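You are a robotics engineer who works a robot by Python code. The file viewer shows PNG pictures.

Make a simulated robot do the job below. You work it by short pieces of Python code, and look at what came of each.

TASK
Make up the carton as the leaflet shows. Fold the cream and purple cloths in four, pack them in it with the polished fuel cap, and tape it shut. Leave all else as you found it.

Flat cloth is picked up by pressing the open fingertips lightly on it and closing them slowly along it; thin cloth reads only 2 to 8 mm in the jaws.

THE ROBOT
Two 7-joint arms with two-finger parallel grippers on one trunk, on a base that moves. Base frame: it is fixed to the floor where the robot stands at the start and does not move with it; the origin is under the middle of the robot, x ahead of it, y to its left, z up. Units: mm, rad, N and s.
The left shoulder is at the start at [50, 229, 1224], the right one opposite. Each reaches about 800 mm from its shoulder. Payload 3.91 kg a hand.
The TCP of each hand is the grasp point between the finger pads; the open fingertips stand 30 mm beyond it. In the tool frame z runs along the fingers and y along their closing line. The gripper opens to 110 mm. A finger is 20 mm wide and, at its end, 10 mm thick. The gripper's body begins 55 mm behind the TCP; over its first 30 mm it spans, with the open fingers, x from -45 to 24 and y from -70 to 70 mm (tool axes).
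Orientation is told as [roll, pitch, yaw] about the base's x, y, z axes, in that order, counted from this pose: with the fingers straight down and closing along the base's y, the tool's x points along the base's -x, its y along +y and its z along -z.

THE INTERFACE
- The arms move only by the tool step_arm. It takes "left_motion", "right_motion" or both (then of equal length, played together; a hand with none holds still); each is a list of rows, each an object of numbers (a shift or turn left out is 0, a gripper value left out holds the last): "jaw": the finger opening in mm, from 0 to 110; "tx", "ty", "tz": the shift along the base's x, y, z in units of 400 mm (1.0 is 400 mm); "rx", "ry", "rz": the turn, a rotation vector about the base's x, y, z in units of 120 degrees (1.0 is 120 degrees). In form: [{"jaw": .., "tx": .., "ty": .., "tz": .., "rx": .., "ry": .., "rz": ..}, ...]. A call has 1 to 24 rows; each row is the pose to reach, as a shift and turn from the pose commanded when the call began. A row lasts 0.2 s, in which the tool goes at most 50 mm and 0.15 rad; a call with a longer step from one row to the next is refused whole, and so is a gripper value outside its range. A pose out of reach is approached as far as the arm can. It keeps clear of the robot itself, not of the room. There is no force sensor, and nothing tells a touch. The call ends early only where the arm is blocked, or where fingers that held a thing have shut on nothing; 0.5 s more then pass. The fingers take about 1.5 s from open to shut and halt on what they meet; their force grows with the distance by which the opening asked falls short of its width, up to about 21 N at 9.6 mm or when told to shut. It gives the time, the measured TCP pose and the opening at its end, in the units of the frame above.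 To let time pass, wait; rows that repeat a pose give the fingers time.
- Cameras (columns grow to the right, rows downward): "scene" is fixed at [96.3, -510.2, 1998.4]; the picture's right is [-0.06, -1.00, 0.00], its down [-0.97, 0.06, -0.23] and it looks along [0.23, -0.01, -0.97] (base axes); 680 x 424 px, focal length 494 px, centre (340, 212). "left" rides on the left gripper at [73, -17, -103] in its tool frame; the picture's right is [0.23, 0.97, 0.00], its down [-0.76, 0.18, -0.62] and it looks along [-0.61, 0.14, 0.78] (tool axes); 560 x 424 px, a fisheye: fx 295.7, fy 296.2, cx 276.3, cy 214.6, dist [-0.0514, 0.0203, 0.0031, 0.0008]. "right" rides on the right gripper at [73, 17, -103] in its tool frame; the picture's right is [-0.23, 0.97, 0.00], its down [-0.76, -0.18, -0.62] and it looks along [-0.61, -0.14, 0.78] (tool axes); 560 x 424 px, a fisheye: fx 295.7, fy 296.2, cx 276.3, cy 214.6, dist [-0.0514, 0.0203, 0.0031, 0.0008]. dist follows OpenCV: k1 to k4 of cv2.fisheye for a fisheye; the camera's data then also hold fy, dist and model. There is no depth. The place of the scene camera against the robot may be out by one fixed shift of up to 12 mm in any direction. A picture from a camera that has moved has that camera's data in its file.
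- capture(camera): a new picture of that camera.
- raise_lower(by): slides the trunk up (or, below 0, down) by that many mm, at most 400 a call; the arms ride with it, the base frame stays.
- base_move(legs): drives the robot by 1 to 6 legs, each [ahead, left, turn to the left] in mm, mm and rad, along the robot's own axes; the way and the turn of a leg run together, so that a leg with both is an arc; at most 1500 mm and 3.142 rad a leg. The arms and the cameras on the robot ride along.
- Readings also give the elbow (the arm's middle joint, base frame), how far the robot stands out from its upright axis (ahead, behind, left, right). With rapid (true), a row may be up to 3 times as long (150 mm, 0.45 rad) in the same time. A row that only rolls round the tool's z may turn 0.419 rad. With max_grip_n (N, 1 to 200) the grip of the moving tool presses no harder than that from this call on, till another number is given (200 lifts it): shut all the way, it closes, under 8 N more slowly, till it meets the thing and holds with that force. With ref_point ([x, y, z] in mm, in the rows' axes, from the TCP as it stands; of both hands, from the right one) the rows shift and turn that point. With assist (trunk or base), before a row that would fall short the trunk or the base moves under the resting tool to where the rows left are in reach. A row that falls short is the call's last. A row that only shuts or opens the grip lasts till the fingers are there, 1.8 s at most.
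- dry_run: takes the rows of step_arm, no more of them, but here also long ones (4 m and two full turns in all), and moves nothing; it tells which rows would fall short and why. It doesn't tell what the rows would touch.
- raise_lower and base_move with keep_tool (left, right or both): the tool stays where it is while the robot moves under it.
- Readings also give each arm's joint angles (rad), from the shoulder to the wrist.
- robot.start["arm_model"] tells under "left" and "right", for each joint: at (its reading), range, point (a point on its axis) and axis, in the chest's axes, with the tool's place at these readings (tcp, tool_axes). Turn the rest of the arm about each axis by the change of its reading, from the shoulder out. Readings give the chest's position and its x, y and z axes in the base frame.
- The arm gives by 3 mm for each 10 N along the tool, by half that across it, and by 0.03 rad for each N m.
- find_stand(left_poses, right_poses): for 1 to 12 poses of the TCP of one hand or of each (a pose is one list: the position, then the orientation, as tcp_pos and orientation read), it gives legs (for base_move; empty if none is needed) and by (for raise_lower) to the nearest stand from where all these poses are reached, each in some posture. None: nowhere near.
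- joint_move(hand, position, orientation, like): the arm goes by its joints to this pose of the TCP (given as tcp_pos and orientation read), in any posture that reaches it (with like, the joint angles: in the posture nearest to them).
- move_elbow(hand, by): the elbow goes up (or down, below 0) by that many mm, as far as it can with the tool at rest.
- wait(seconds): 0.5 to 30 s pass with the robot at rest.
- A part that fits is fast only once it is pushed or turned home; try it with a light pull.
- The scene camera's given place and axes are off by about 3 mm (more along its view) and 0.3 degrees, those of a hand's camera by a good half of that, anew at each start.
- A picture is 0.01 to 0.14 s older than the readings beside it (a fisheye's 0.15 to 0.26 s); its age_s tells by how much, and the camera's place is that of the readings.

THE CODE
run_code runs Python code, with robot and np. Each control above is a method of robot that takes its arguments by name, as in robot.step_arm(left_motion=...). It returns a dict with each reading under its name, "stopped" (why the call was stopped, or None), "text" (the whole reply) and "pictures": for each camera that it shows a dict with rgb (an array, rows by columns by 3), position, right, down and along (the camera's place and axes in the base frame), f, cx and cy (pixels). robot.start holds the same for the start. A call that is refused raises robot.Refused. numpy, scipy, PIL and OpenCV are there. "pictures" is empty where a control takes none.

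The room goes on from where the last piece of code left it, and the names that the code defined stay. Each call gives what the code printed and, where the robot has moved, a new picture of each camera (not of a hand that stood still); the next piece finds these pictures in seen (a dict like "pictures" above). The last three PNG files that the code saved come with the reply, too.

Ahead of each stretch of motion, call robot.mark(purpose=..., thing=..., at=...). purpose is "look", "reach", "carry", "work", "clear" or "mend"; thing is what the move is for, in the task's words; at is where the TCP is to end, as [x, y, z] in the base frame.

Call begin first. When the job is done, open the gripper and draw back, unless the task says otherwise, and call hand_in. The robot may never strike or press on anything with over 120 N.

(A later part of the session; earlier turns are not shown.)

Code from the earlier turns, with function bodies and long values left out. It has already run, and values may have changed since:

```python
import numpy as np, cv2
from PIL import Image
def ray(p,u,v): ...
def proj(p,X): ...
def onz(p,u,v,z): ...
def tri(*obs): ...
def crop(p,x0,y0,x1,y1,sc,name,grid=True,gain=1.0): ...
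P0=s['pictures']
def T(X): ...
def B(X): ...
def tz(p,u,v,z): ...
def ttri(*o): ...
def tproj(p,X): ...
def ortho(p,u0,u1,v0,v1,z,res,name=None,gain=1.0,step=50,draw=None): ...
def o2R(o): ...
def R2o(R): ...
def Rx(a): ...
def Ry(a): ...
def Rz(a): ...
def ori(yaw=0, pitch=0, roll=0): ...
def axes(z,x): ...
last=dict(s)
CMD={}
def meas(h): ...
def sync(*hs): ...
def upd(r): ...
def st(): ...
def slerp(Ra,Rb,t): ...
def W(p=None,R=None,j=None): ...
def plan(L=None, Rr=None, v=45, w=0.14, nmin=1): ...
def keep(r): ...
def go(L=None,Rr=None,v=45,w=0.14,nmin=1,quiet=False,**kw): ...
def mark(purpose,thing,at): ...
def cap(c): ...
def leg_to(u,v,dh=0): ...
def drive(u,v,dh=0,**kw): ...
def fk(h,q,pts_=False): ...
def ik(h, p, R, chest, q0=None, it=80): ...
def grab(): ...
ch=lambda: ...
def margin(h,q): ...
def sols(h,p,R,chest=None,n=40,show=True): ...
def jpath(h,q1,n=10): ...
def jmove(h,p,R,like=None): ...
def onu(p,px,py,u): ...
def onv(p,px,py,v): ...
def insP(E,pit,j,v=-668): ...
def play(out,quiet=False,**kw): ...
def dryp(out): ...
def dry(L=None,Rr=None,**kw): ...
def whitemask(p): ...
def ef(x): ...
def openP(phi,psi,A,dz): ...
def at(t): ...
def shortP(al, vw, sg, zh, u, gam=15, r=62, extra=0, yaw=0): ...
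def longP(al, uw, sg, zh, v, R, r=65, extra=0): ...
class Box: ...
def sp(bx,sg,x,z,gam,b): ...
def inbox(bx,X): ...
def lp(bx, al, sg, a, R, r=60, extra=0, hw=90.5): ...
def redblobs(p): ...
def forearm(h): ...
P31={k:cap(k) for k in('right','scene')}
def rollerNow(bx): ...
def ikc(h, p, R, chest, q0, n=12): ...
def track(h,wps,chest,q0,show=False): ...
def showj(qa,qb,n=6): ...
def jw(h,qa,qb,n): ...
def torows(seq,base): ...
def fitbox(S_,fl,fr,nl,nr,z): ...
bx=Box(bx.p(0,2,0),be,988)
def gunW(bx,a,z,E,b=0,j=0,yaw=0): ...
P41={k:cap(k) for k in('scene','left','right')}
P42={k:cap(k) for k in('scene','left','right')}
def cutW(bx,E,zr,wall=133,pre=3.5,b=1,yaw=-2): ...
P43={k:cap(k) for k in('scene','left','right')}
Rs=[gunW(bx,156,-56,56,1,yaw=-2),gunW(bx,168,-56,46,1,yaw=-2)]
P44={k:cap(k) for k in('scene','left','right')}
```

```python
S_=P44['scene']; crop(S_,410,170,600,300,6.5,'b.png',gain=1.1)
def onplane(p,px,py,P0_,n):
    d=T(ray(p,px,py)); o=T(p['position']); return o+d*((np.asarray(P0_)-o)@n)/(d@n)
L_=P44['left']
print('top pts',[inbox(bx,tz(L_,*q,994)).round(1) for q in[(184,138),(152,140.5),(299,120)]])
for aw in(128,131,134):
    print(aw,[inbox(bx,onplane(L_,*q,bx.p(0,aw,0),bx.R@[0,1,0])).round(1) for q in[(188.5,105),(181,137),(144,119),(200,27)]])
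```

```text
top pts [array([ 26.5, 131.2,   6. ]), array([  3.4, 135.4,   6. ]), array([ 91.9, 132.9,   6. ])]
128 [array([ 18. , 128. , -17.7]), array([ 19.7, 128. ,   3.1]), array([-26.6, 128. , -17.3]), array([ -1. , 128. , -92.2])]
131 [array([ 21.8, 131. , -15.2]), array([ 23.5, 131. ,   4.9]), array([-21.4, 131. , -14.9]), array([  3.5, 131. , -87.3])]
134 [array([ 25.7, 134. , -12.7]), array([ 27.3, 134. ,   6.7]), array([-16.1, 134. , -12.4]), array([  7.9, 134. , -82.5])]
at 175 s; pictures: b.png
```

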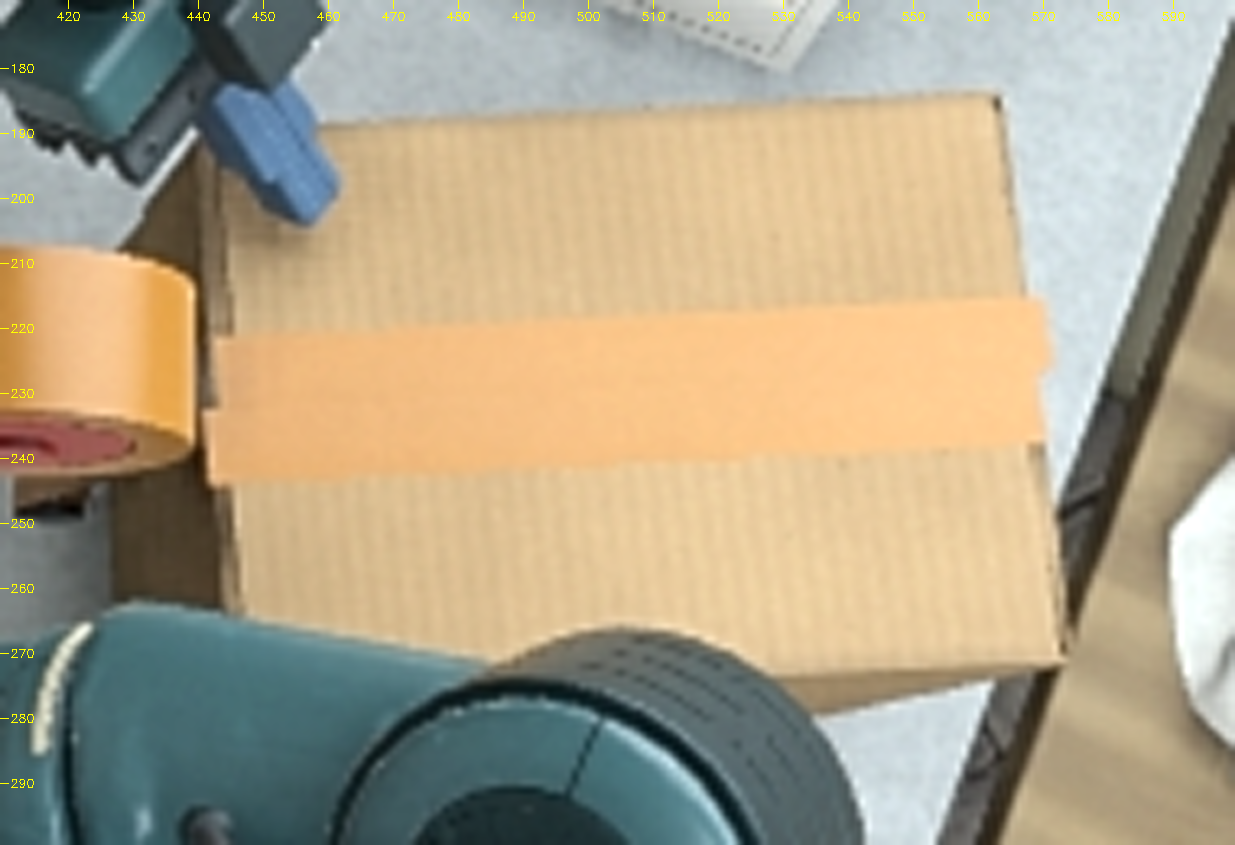

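```python
nb=bx.R@[1,0,0]
for nm,P,q in[('P41 roller',P41,(170,91)),('P41 blade',P41,(162.5,144)),('P42 roller',P42,(193.5,30)),('P42 blade',P42,(187,69)),('P43 roller',P43,(183.5,27.5)),('P43 blade',P43,(193,71)),('P44 blade',P44,(161,52))]:
    print(nm,[inbox(bx,onplane(P['left'],*q,bx.p(bb,0,0),nb)).round(1) for bb in(25,29)])
crop(P42['left'],150,40,230,150,10,'a.png',gain=3.2); crop(P44['left'],130,60,210,160,10,'b.png',gain=3.0)
im=P0['scene']; crop(im,455,70,590,175,11,'c.png',grid=False)
```

```text
P41 roller [array([ 25. , 149.2, -13.6]), array([ 29. , 151.8, -11. ])]
P41 blade [array([ 25. , 143.4,  14. ]), array([ 29. , 146.2,  15.7])]
P42 roller [array([ 25. , 150. , -57.9]), array([ 29. , 152.6, -53.8])]
P42 blade [array([ 25. , 143.7, -31.8]), array([ 29. , 146.5, -28.6])]
P43 roller [array([ 25. , 155.7, -54.4]), array([ 29. , 158.1, -50.4])]
P43 blade [array([ 25. , 137.8, -33.7]), array([ 29. , 140.8, -30.3])]
P44 blade [array([ 25. , 162.6, -30.4]), array([ 29. , 164.7, -27.2])]
at 175 s; pictures: a.png, b.png, c.png
```

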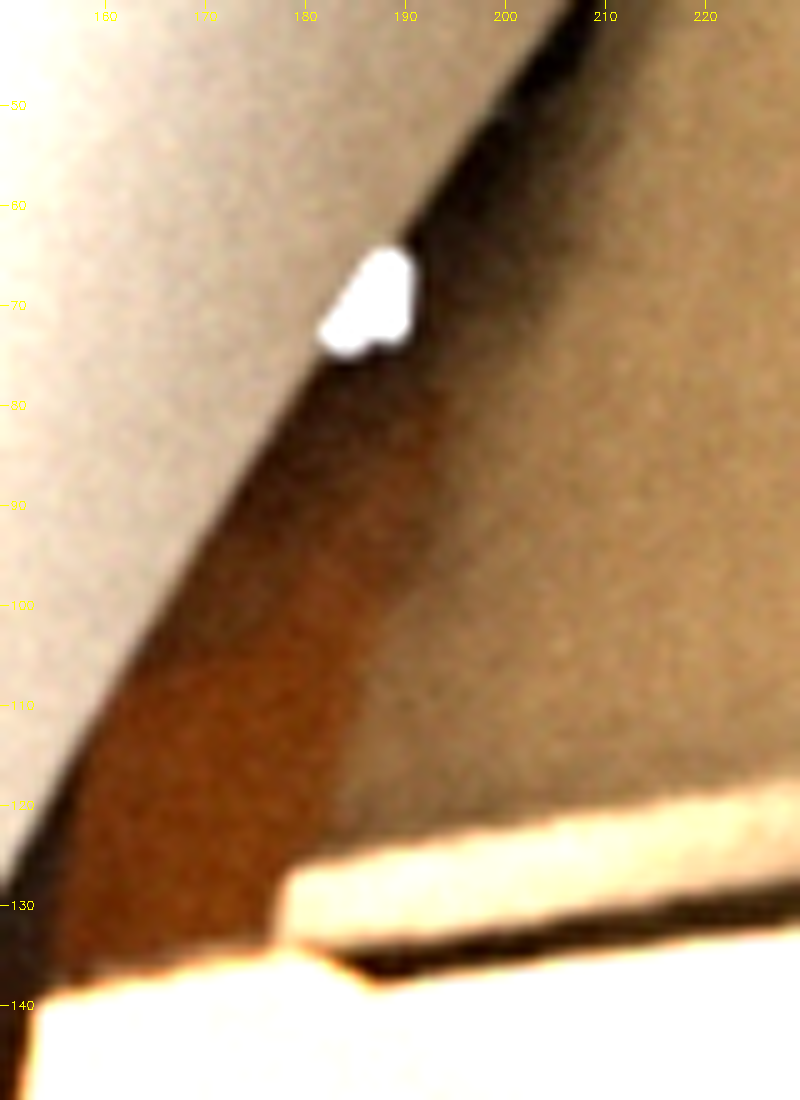

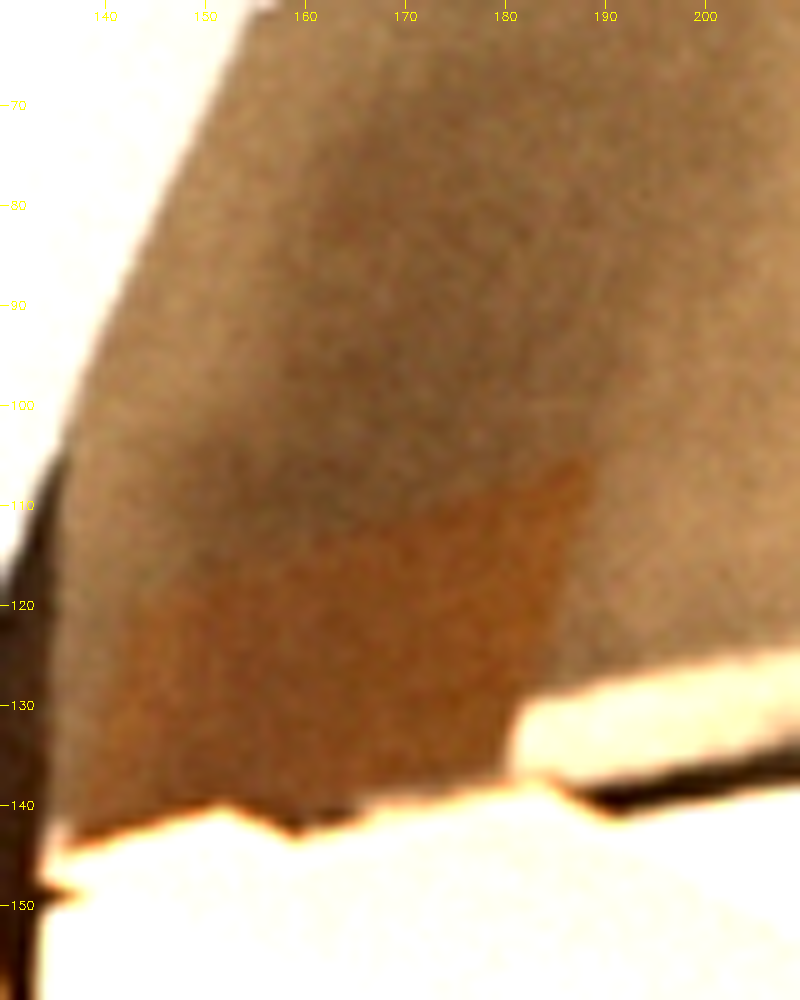

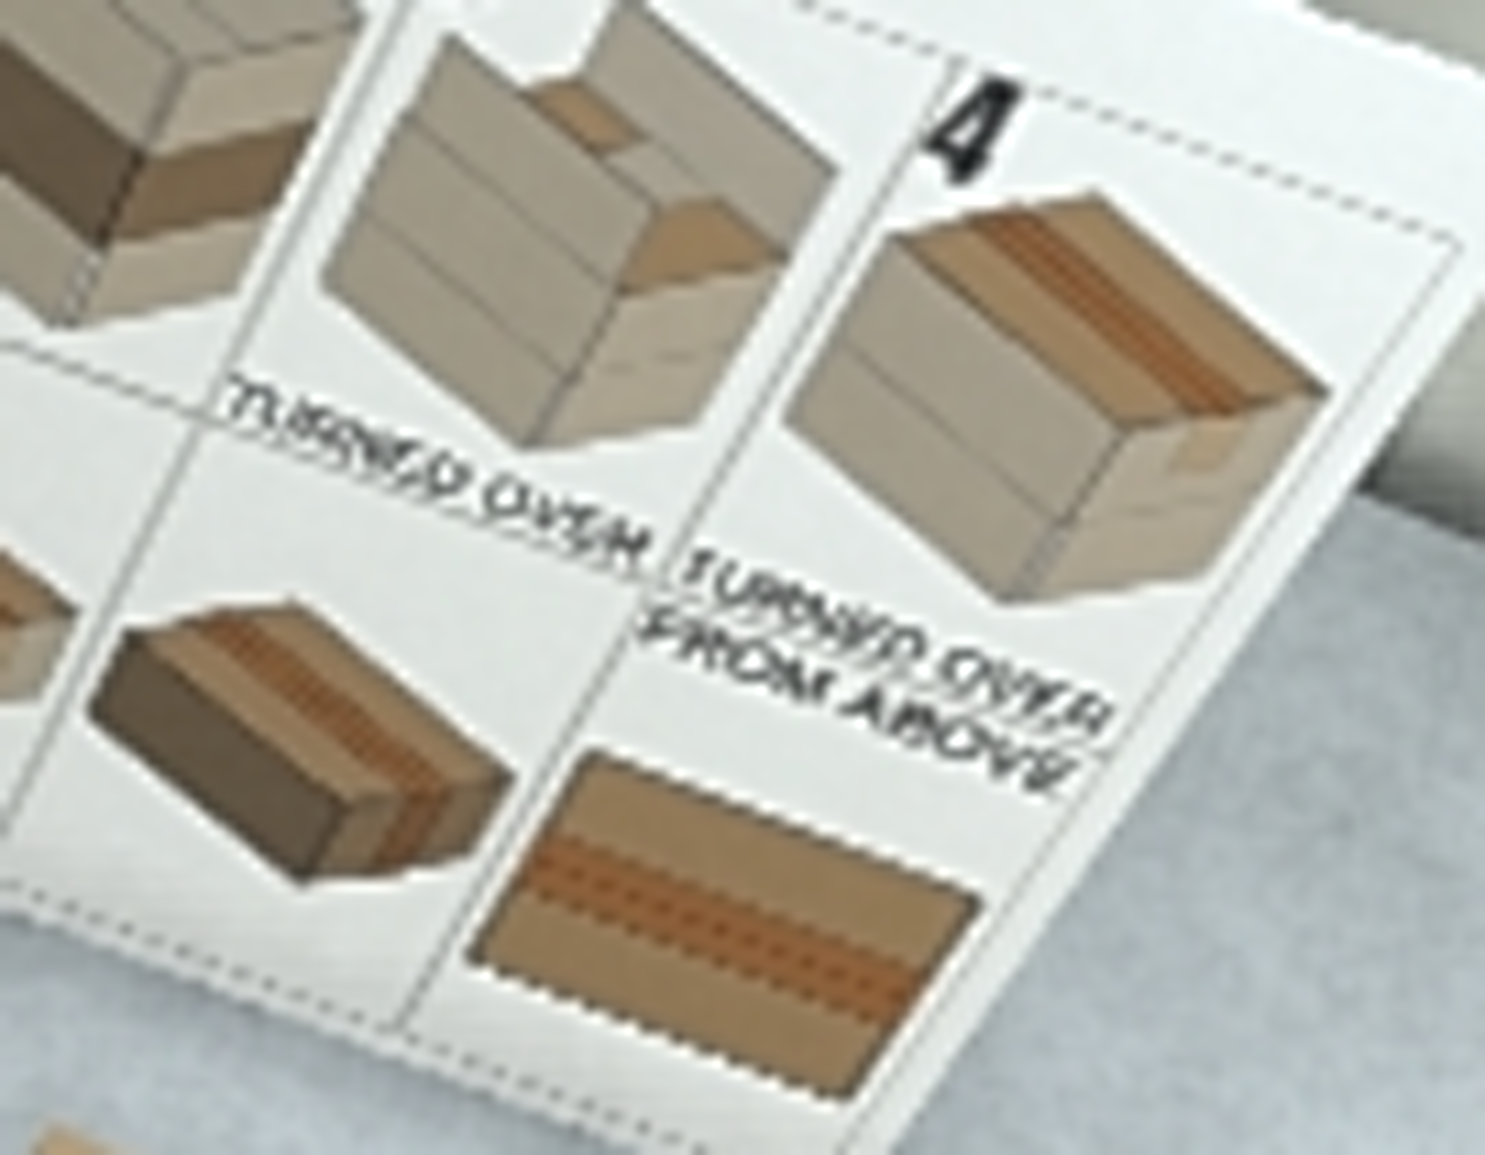

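```python
t1,t2=tz(S_,443,232.7,994),tz(S_,570,226.2,994); d=t1-t2; be=np.degrees(np.arctan2(-d[0],d[1]))
w1,w2=tz(S_,440.3,195,990),tz(S_,444,262,990); w3,w4=tz(S_,563.3,184.5,990),tz(S_,573,271,990)
bx2=Box((t1+t2)/2,be,988); print(be,[inbox(bx2,q).round(1) for q in(w1,w2,w3,w4)])
print(inbox(bx2,meas('left')[0]+30*meas('left')[1][:,2]),rollerNow(bx2))
patch=[gunW(bx2,170,-20,42,1),gunW(bx2,150,35,44,1),gunW(bx2,88,32,50,1),gunW(bx2,88,11,50,1),gunW(bx2,126,10,36,1,yaw=-1),gunW(bx2,135,8,28,1,yaw=-2),gunW(bx2,138,0,23,1,yaw=-2),gunW(bx2,138,-46,22,1,yaw=-2)]
dry(Rr=patch)
track('right',patch,ch(),last['right_joint angles'],True)
```

```text
27.91060414557993 [array([ 81.8, 129.1,   2. ]), array([-60.2, 135.4,   2. ]), array([  91.2, -134.2,    2. ]), array([ -92.2, -125.7,    2. ])]
[ 66.337 100.596  10.887] (array([  7.4, 174.7, -57. ]), 46.3, 3.8)
every row is in reach
    [ 2.2  -0.07 -1.98  2.19  1.06 -1.64  1.43] 0.32 0.1 elb [ 417. -580. 1399.]
    [ 2.31  0.12 -1.89  2.22  1.14 -1.57  1.27] 0.29 0.1 elb [ 396. -637. 1429.]
    [ 2.2   0.49 -1.87  2.3   1.   -1.5   1.07] 0.22 0.3 elb [ 395. -748. 1386.]
    [ 2.12  0.48 -1.88  2.31  0.93 -1.54  1.09] 0.2 0.1 elb [ 407. -746. 1368.]
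    [ 2.25 -0.03 -2.02  2.21  1.06 -1.65  1.35] 0.31 0.0 elb [ 408. -592. 1413.]
    [ 2.21 -0.23 -2.06  2.1   1.09 -1.75  1.36] 0.17 0.0 elb [ 408. -530. 1394.]
    [ 2.08 -0.3  -2.08  2.04  1.02 -1.88  1.33] 0.1 0.0 elb [ 422. -509. 1357.]
    [ 1.94 -0.37 -2.19  1.98  0.95 -1.91  1.39] 0.03 0.4 elb [ 431. -491. 1315.]
at 175 s; pictures: scene
```

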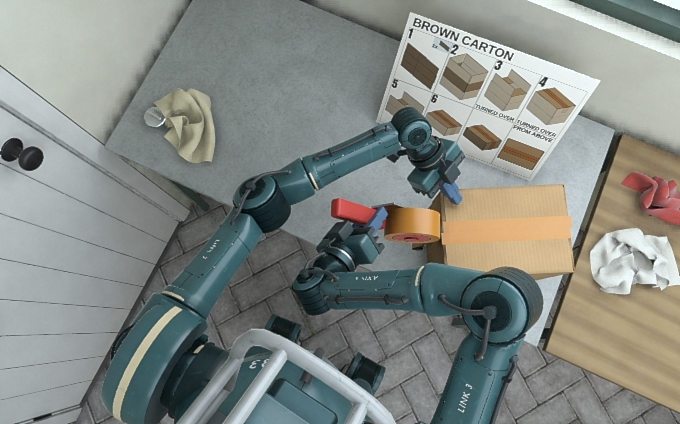

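```python
pl,Rl=CMD['left']
patch=[gunW(bx2,168,-10,44,1),gunW(bx2,150,36,45,1),gunW(bx2,88,32,50,1),gunW(bx2,88,11,50,1),gunW(bx2,126,10,36,1,yaw=-1),gunW(bx2,135,8,29,1,yaw=-2),gunW(bx2,139,0,25,1,yaw=-2.5),gunW(bx2,139,-46,24,1,yaw=-2.5)]
mark('mend','tape gun',patch[-1][0])
go(L=[W(pl+[0,0,-2])]+[W()]*7,Rr=patch,v=[30,30,30,8,12,9,9,9],w=0.07)
print(rollerNow(bx2))
P45={k:cap(k) for k in('scene','left','right')}; crop(P45['left'],100,0,260,170,6.5,'a.png',gain=2.6)
```

```text
left p [ 667.7 -493.1 1020.8] err [-1.4 -2.2  5.5] rerr [-0.8 -0.2  0.2] z [-0.16 -0.66 -0.74] x [ 0.18  0.71 -0.68] w 0.0 q [ 1.26 -0.02 -1.1   0.8   1.68 -1.34 -1.15] elb [ 461. -185. 1139.]
right p [ 503.1 -361.3 1058.6] err [-1.  -0.4  2.9] rerr [-2.1 -1.   0.2] z [ 0.93 -0.26 -0.25] x [-0.32 -0.91 -0.27] w 30.8 q [ 1.99 -0.38 -2.18  1.99  0.98 -1.88  1.39] elb [ 425. -491. 1328.]
base [ 115. -390.] -0.002 chest [ 112. -389. 1224.] out [640.0, 300.0, 300.0, 300.0] t 182.2 stopped None
(array([  0.3, 134.7, -36.2]), 21.7, 2.2)
at 182 s; pictures: scene, right, a.png
```

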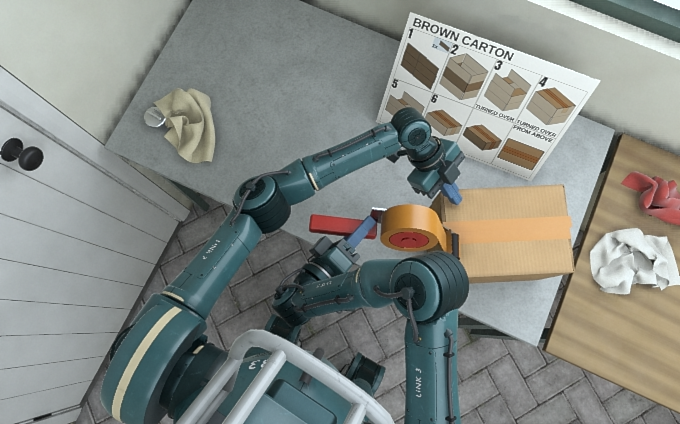

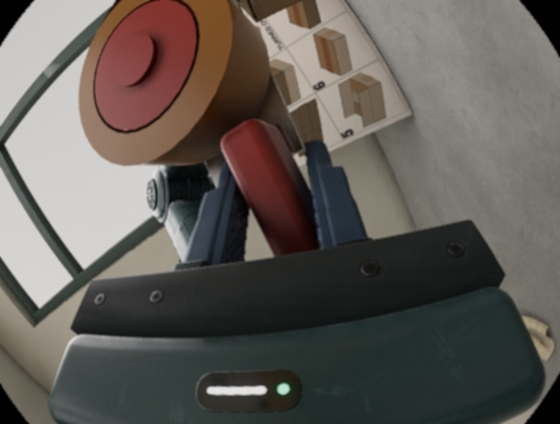

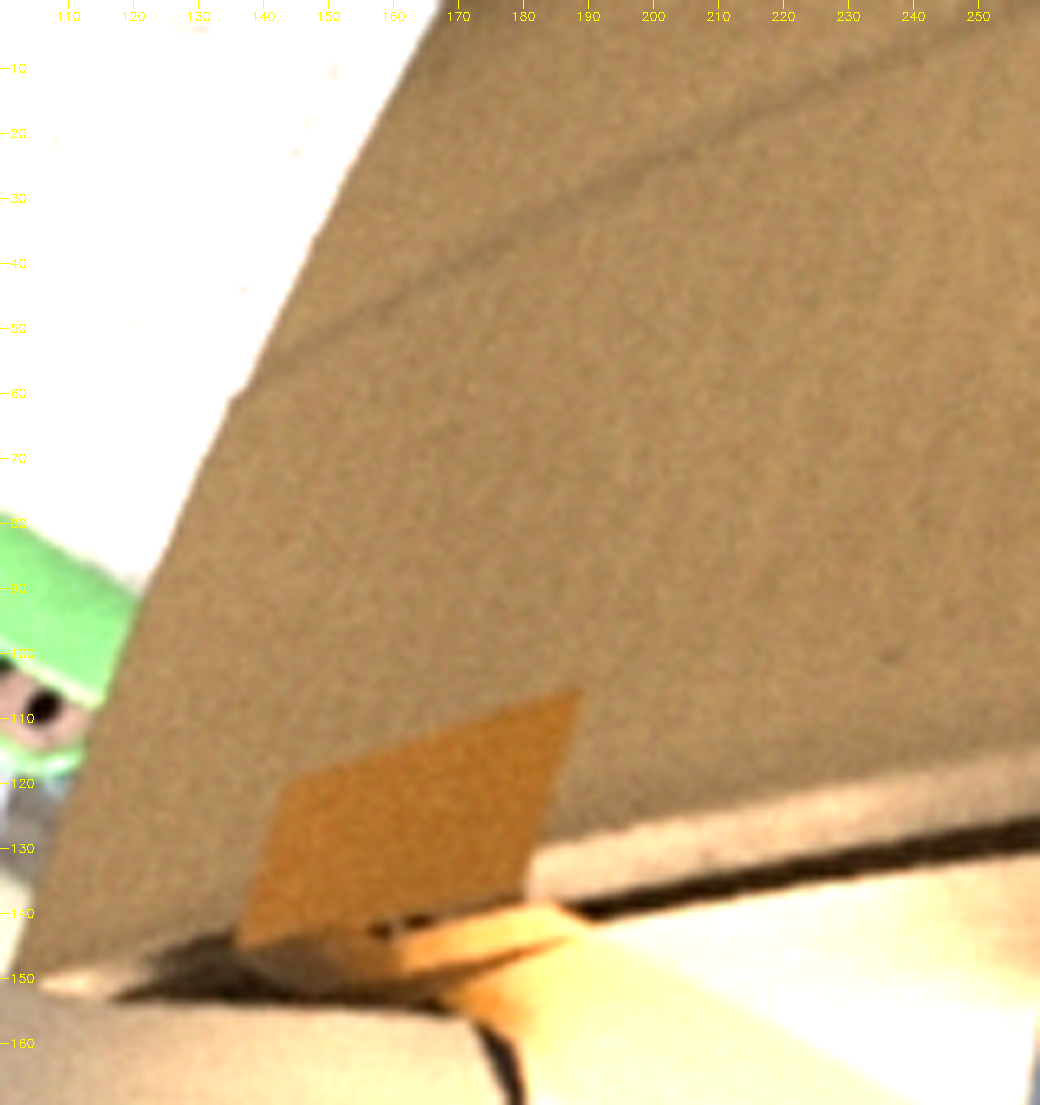

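```python
crop(P45['scene'],300,170,480,290,7,'b.png',gain=1.1)
Rs=[gunW(bx2,137,-10,25,1,yaw=-2),gunW(bx2,131,17,27,1,yaw=-2)]
mark('mend','tape gun',Rs[-1][0])
go(Rr=Rs,v=9)
print(rollerNow(bx2))
P46={k:cap(k) for k in('scene','left','right')}
Image.fromarray(np.hstack([P44['right']['rgb'],P46['right']['rgb']])).save('c.png'); crop(P46['left'],60,80,280,260,5.5,'a.png',gain=1.8)
```

```text
left p [ 668.  -492.9 1020.8] err [-1.  -2.   5.5] rerr [-0.8 -0.2  0.2] z [-0.16 -0.66 -0.74] x [ 0.18  0.71 -0.68] w 0.0 q [ 1.26 -0.02 -1.1   0.8   1.68 -1.34 -1.15] elb [ 462. -184. 1139.]
right p [ 508.5 -374.6 1127.3] err [-0.7 -0.2 -0.2] rerr [ 0.1  0.1 -0.1] z [ 0.92 -0.23 -0.31] x [-0.33 -0.88 -0.33] w 22.1 q [ 2.14 -0.18 -2.02  2.11  1.04 -1.83  1.3 ] elb [ 421. -544. 1380.]
base [ 115. -390.] -0.002 chest [ 112. -389. 1224.] out [640.0, 300.0, 300.0, 300.0] t 185.0 stopped None
(array([ -0.1, 131.4,  16.5]), 27.1, 1.9)
at 185 s; pictures: scene, right, b.png, c.png, a.png
```

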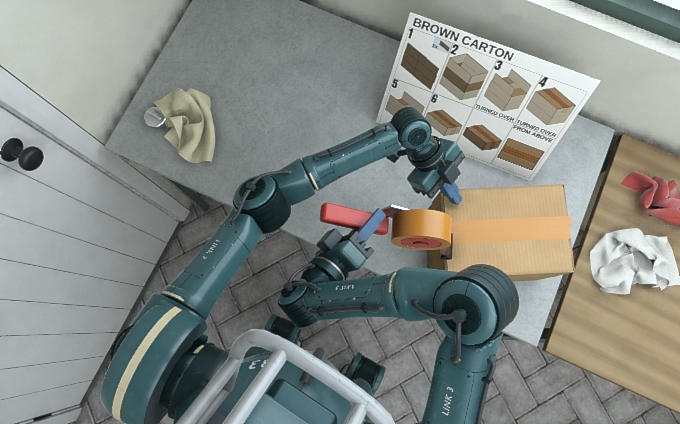

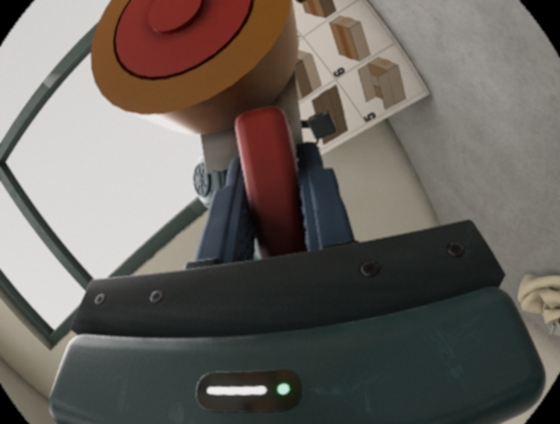

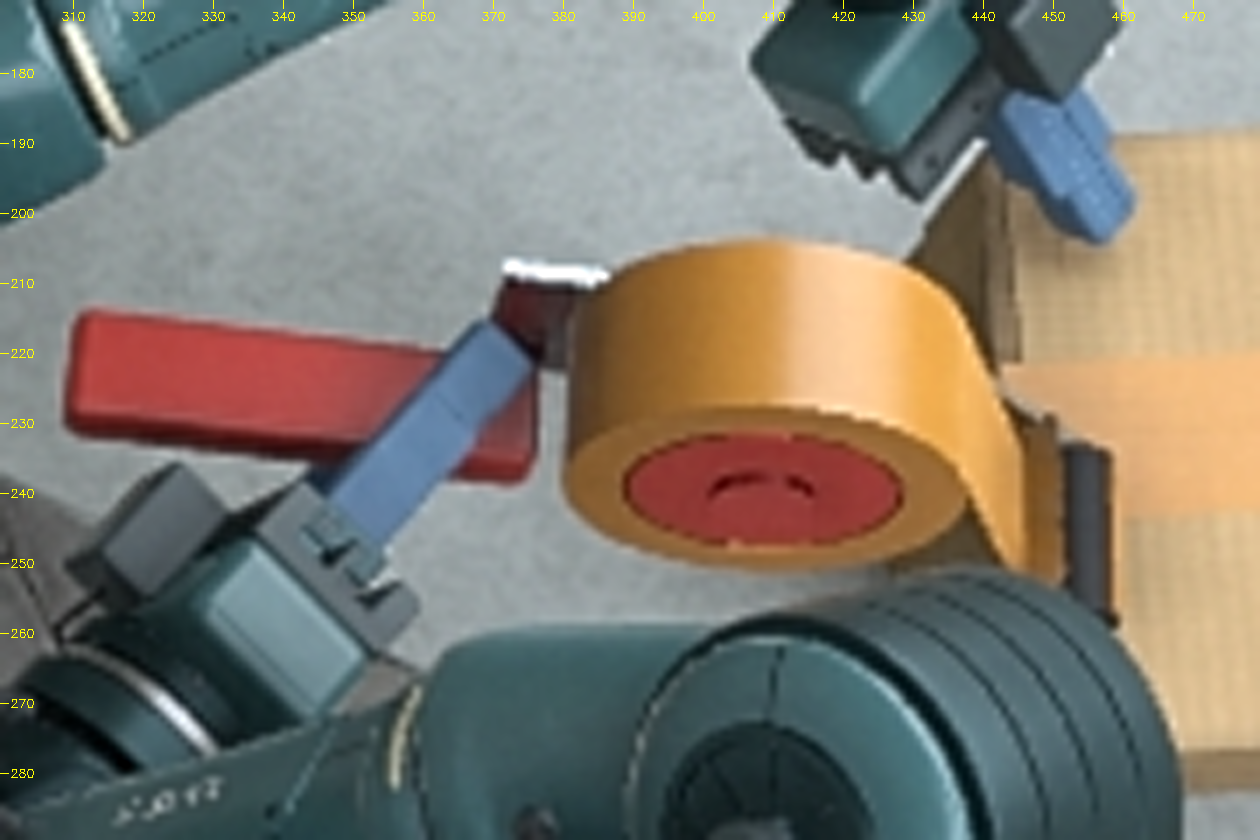

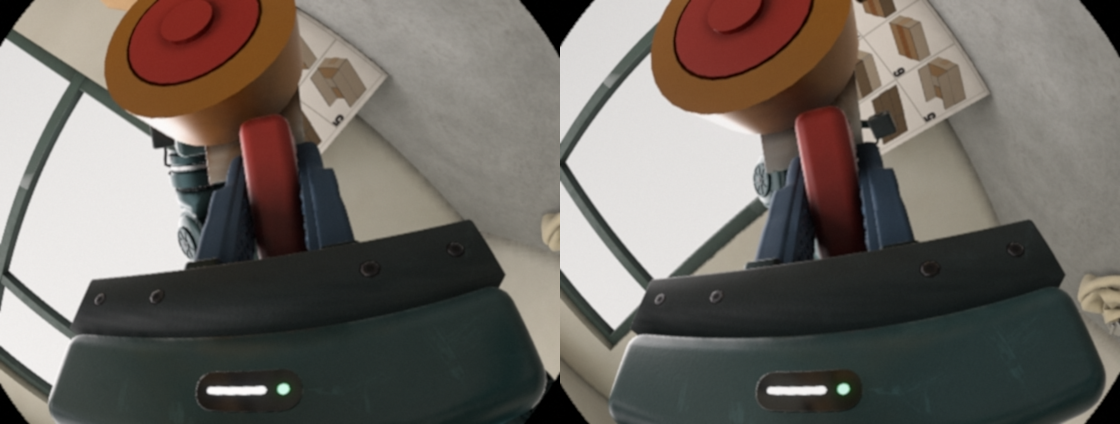

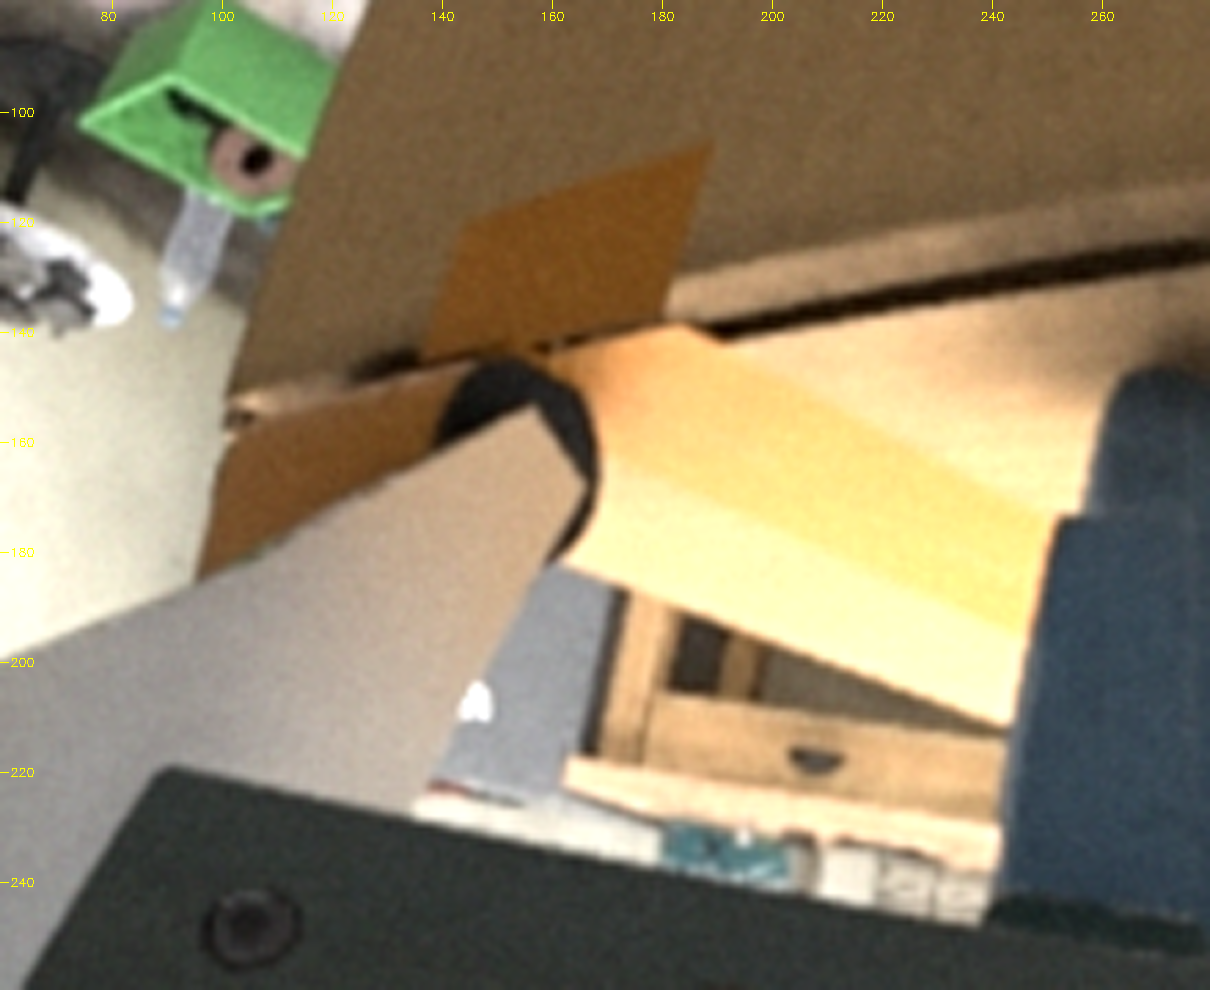

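```python
crop(P31['right'],90,0,330,200,4,'a.png',gain=1.5); crop(P46['right'],80,0,320,200,4,'b.png',gain=1.7)
Image.fromarray(np.vstack([np.array(Image.open('a.png')),np.array(Image.open('b.png'))])).save('a.png')
crop(P46['scene'],300,180,480,290,8,'b.png',gain=1.1)
```

```text
at 185 s; pictures: a.png, b.png
```

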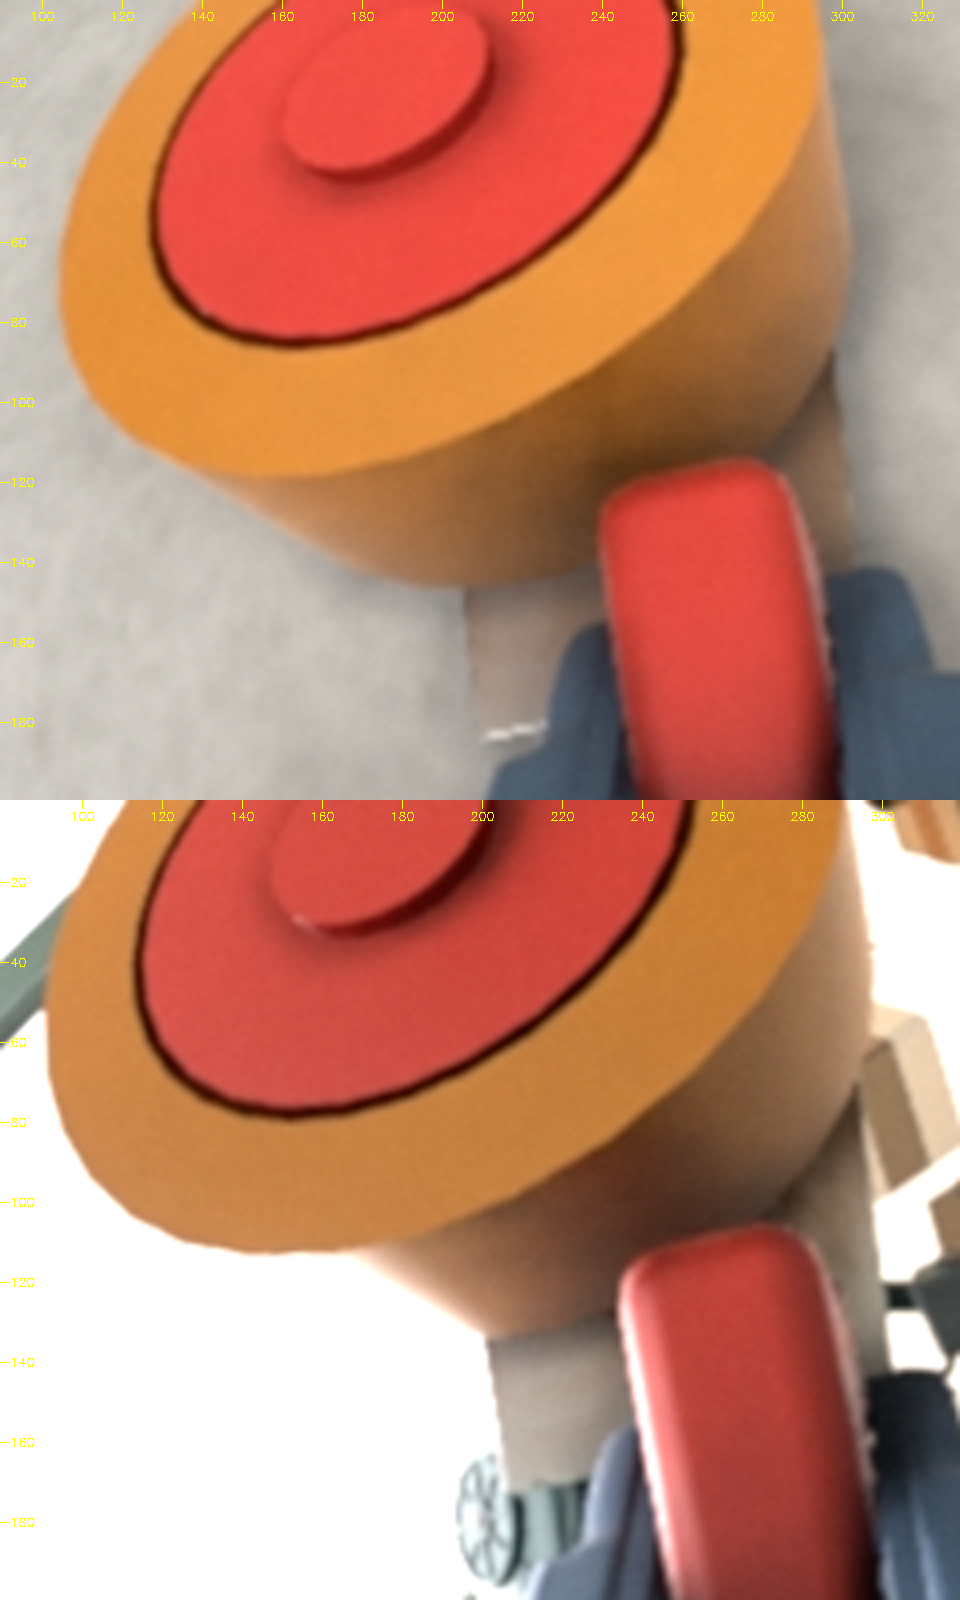

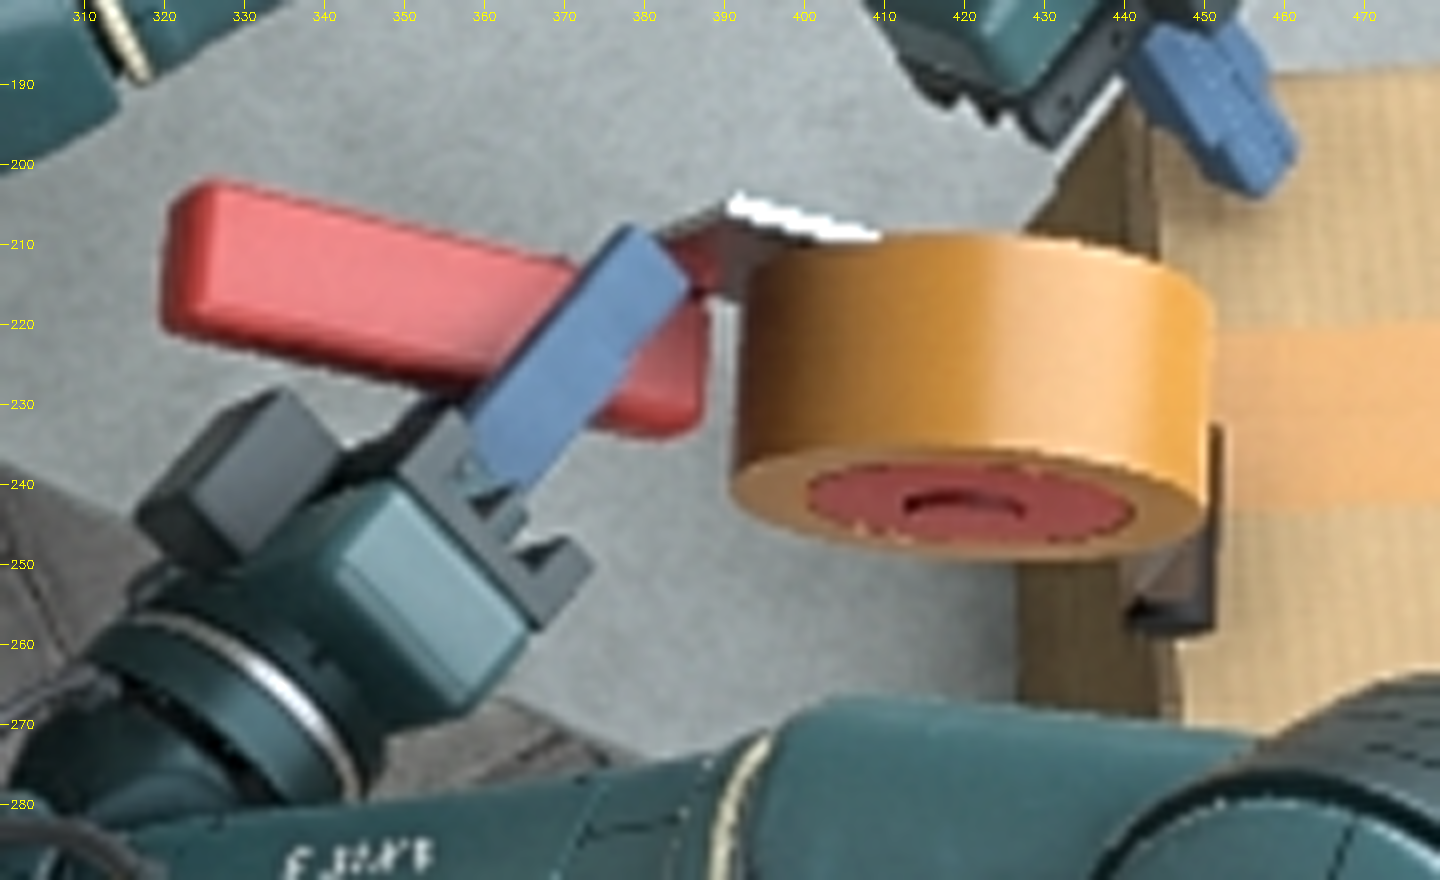

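```python
import inspect, time
st()
Sx=cap('scene'); Rx_=cap('right'); Lx=cap('left')
crop(Sx,290,120,520,330,4,'a.png')
crop(Rx_,0,0,560,424,2,'b.png')
crop(Lx,0,0,560,424,2,'c.png')
```

```text
left p [ 668.  -492.9 1020.8] err [-1.  -2.   5.5] rerr [-0.8 -0.2  0.2] z [-0.16 -0.66 -0.74] x [ 0.18  0.71 -0.68] w 0.0 q [ 1.26 -0.02 -1.1   0.8   1.68 -1.34 -1.15] elb [ 462. -184. 1139.]
right p [ 508.5 -374.6 1127.3] err [-0.7 -0.2 -0.2] rerr [ 0.1  0.1 -0.1] z [ 0.92 -0.23 -0.31] x [-0.33 -0.88 -0.33] w 22.1 q [ 2.14 -0.18 -2.02  2.11  1.04 -1.83  1.3 ] elb [ 421. -544. 1380.]
base [ 115. -390.] -0.002 chest [ 112. -389. 1224.] out [640.0, 300.0, 300.0, 300.0] t 185.0 stopped None
at 185 s; pictures: a.png, b.png, c.png
```

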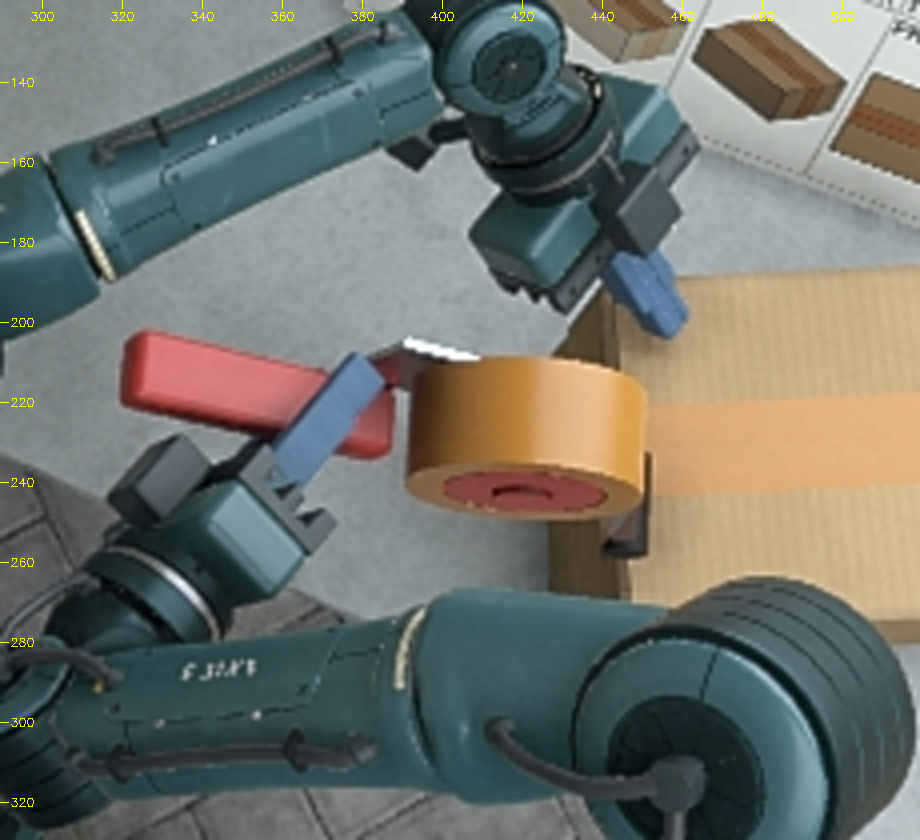

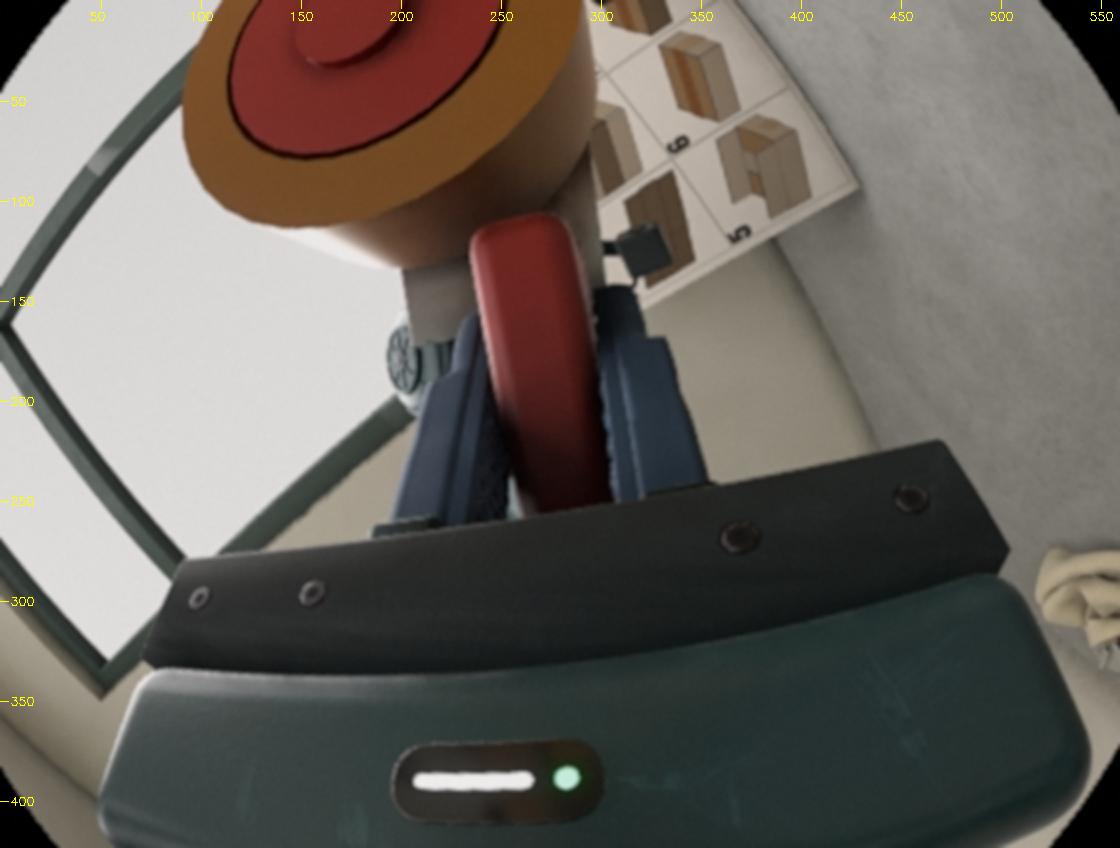

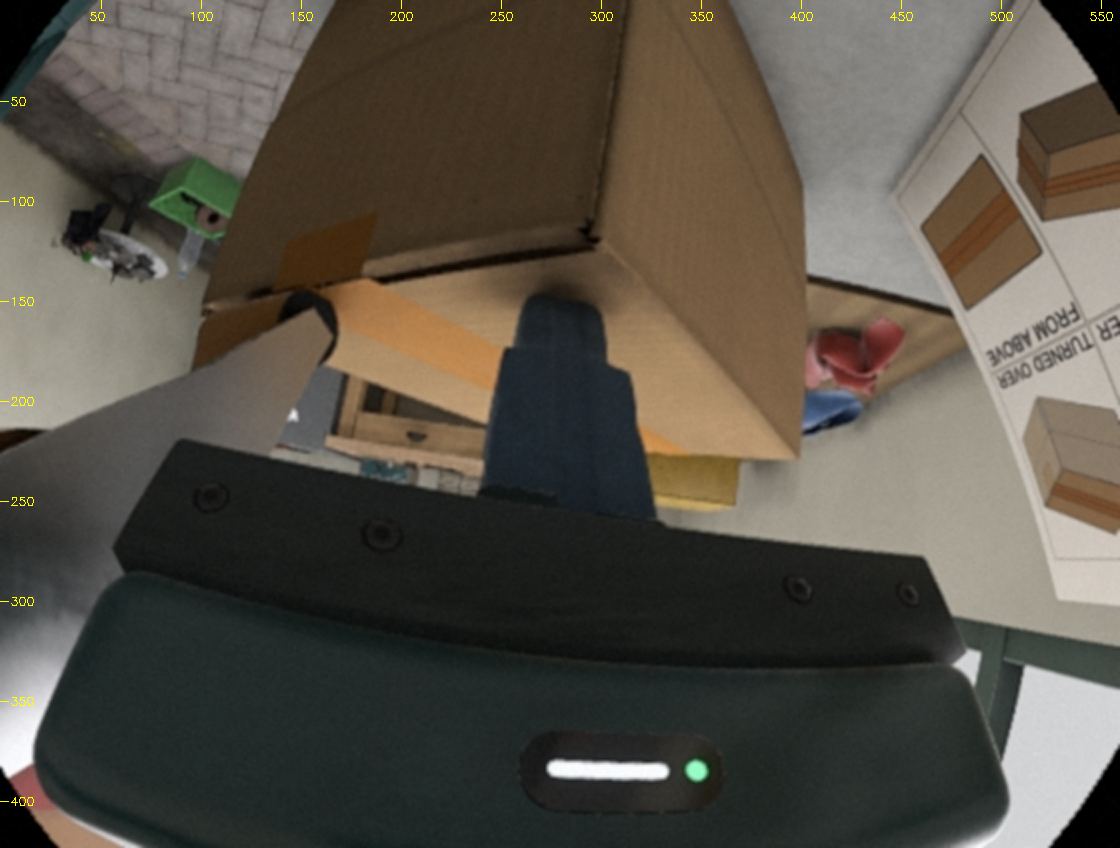

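```python
crop(Lx,90,90,260,230,6,'a.png',gain=1.3)
crop(Sx,420,200,520,280,10,'b.png',gain=1.1)
for k in ['P44','P45','P46','P31']:
    print(k,list(globals()[k].keys()))
crop(P45['scene'],290,120,520,330,4,'c.png')
```

```text
P44 ['scene', 'left', 'right']
P45 ['scene', 'left', 'right']
P46 ['scene', 'left', 'right']
P31 ['right', 'scene']
at 185 s; pictures: a.png, b.png, c.png
```

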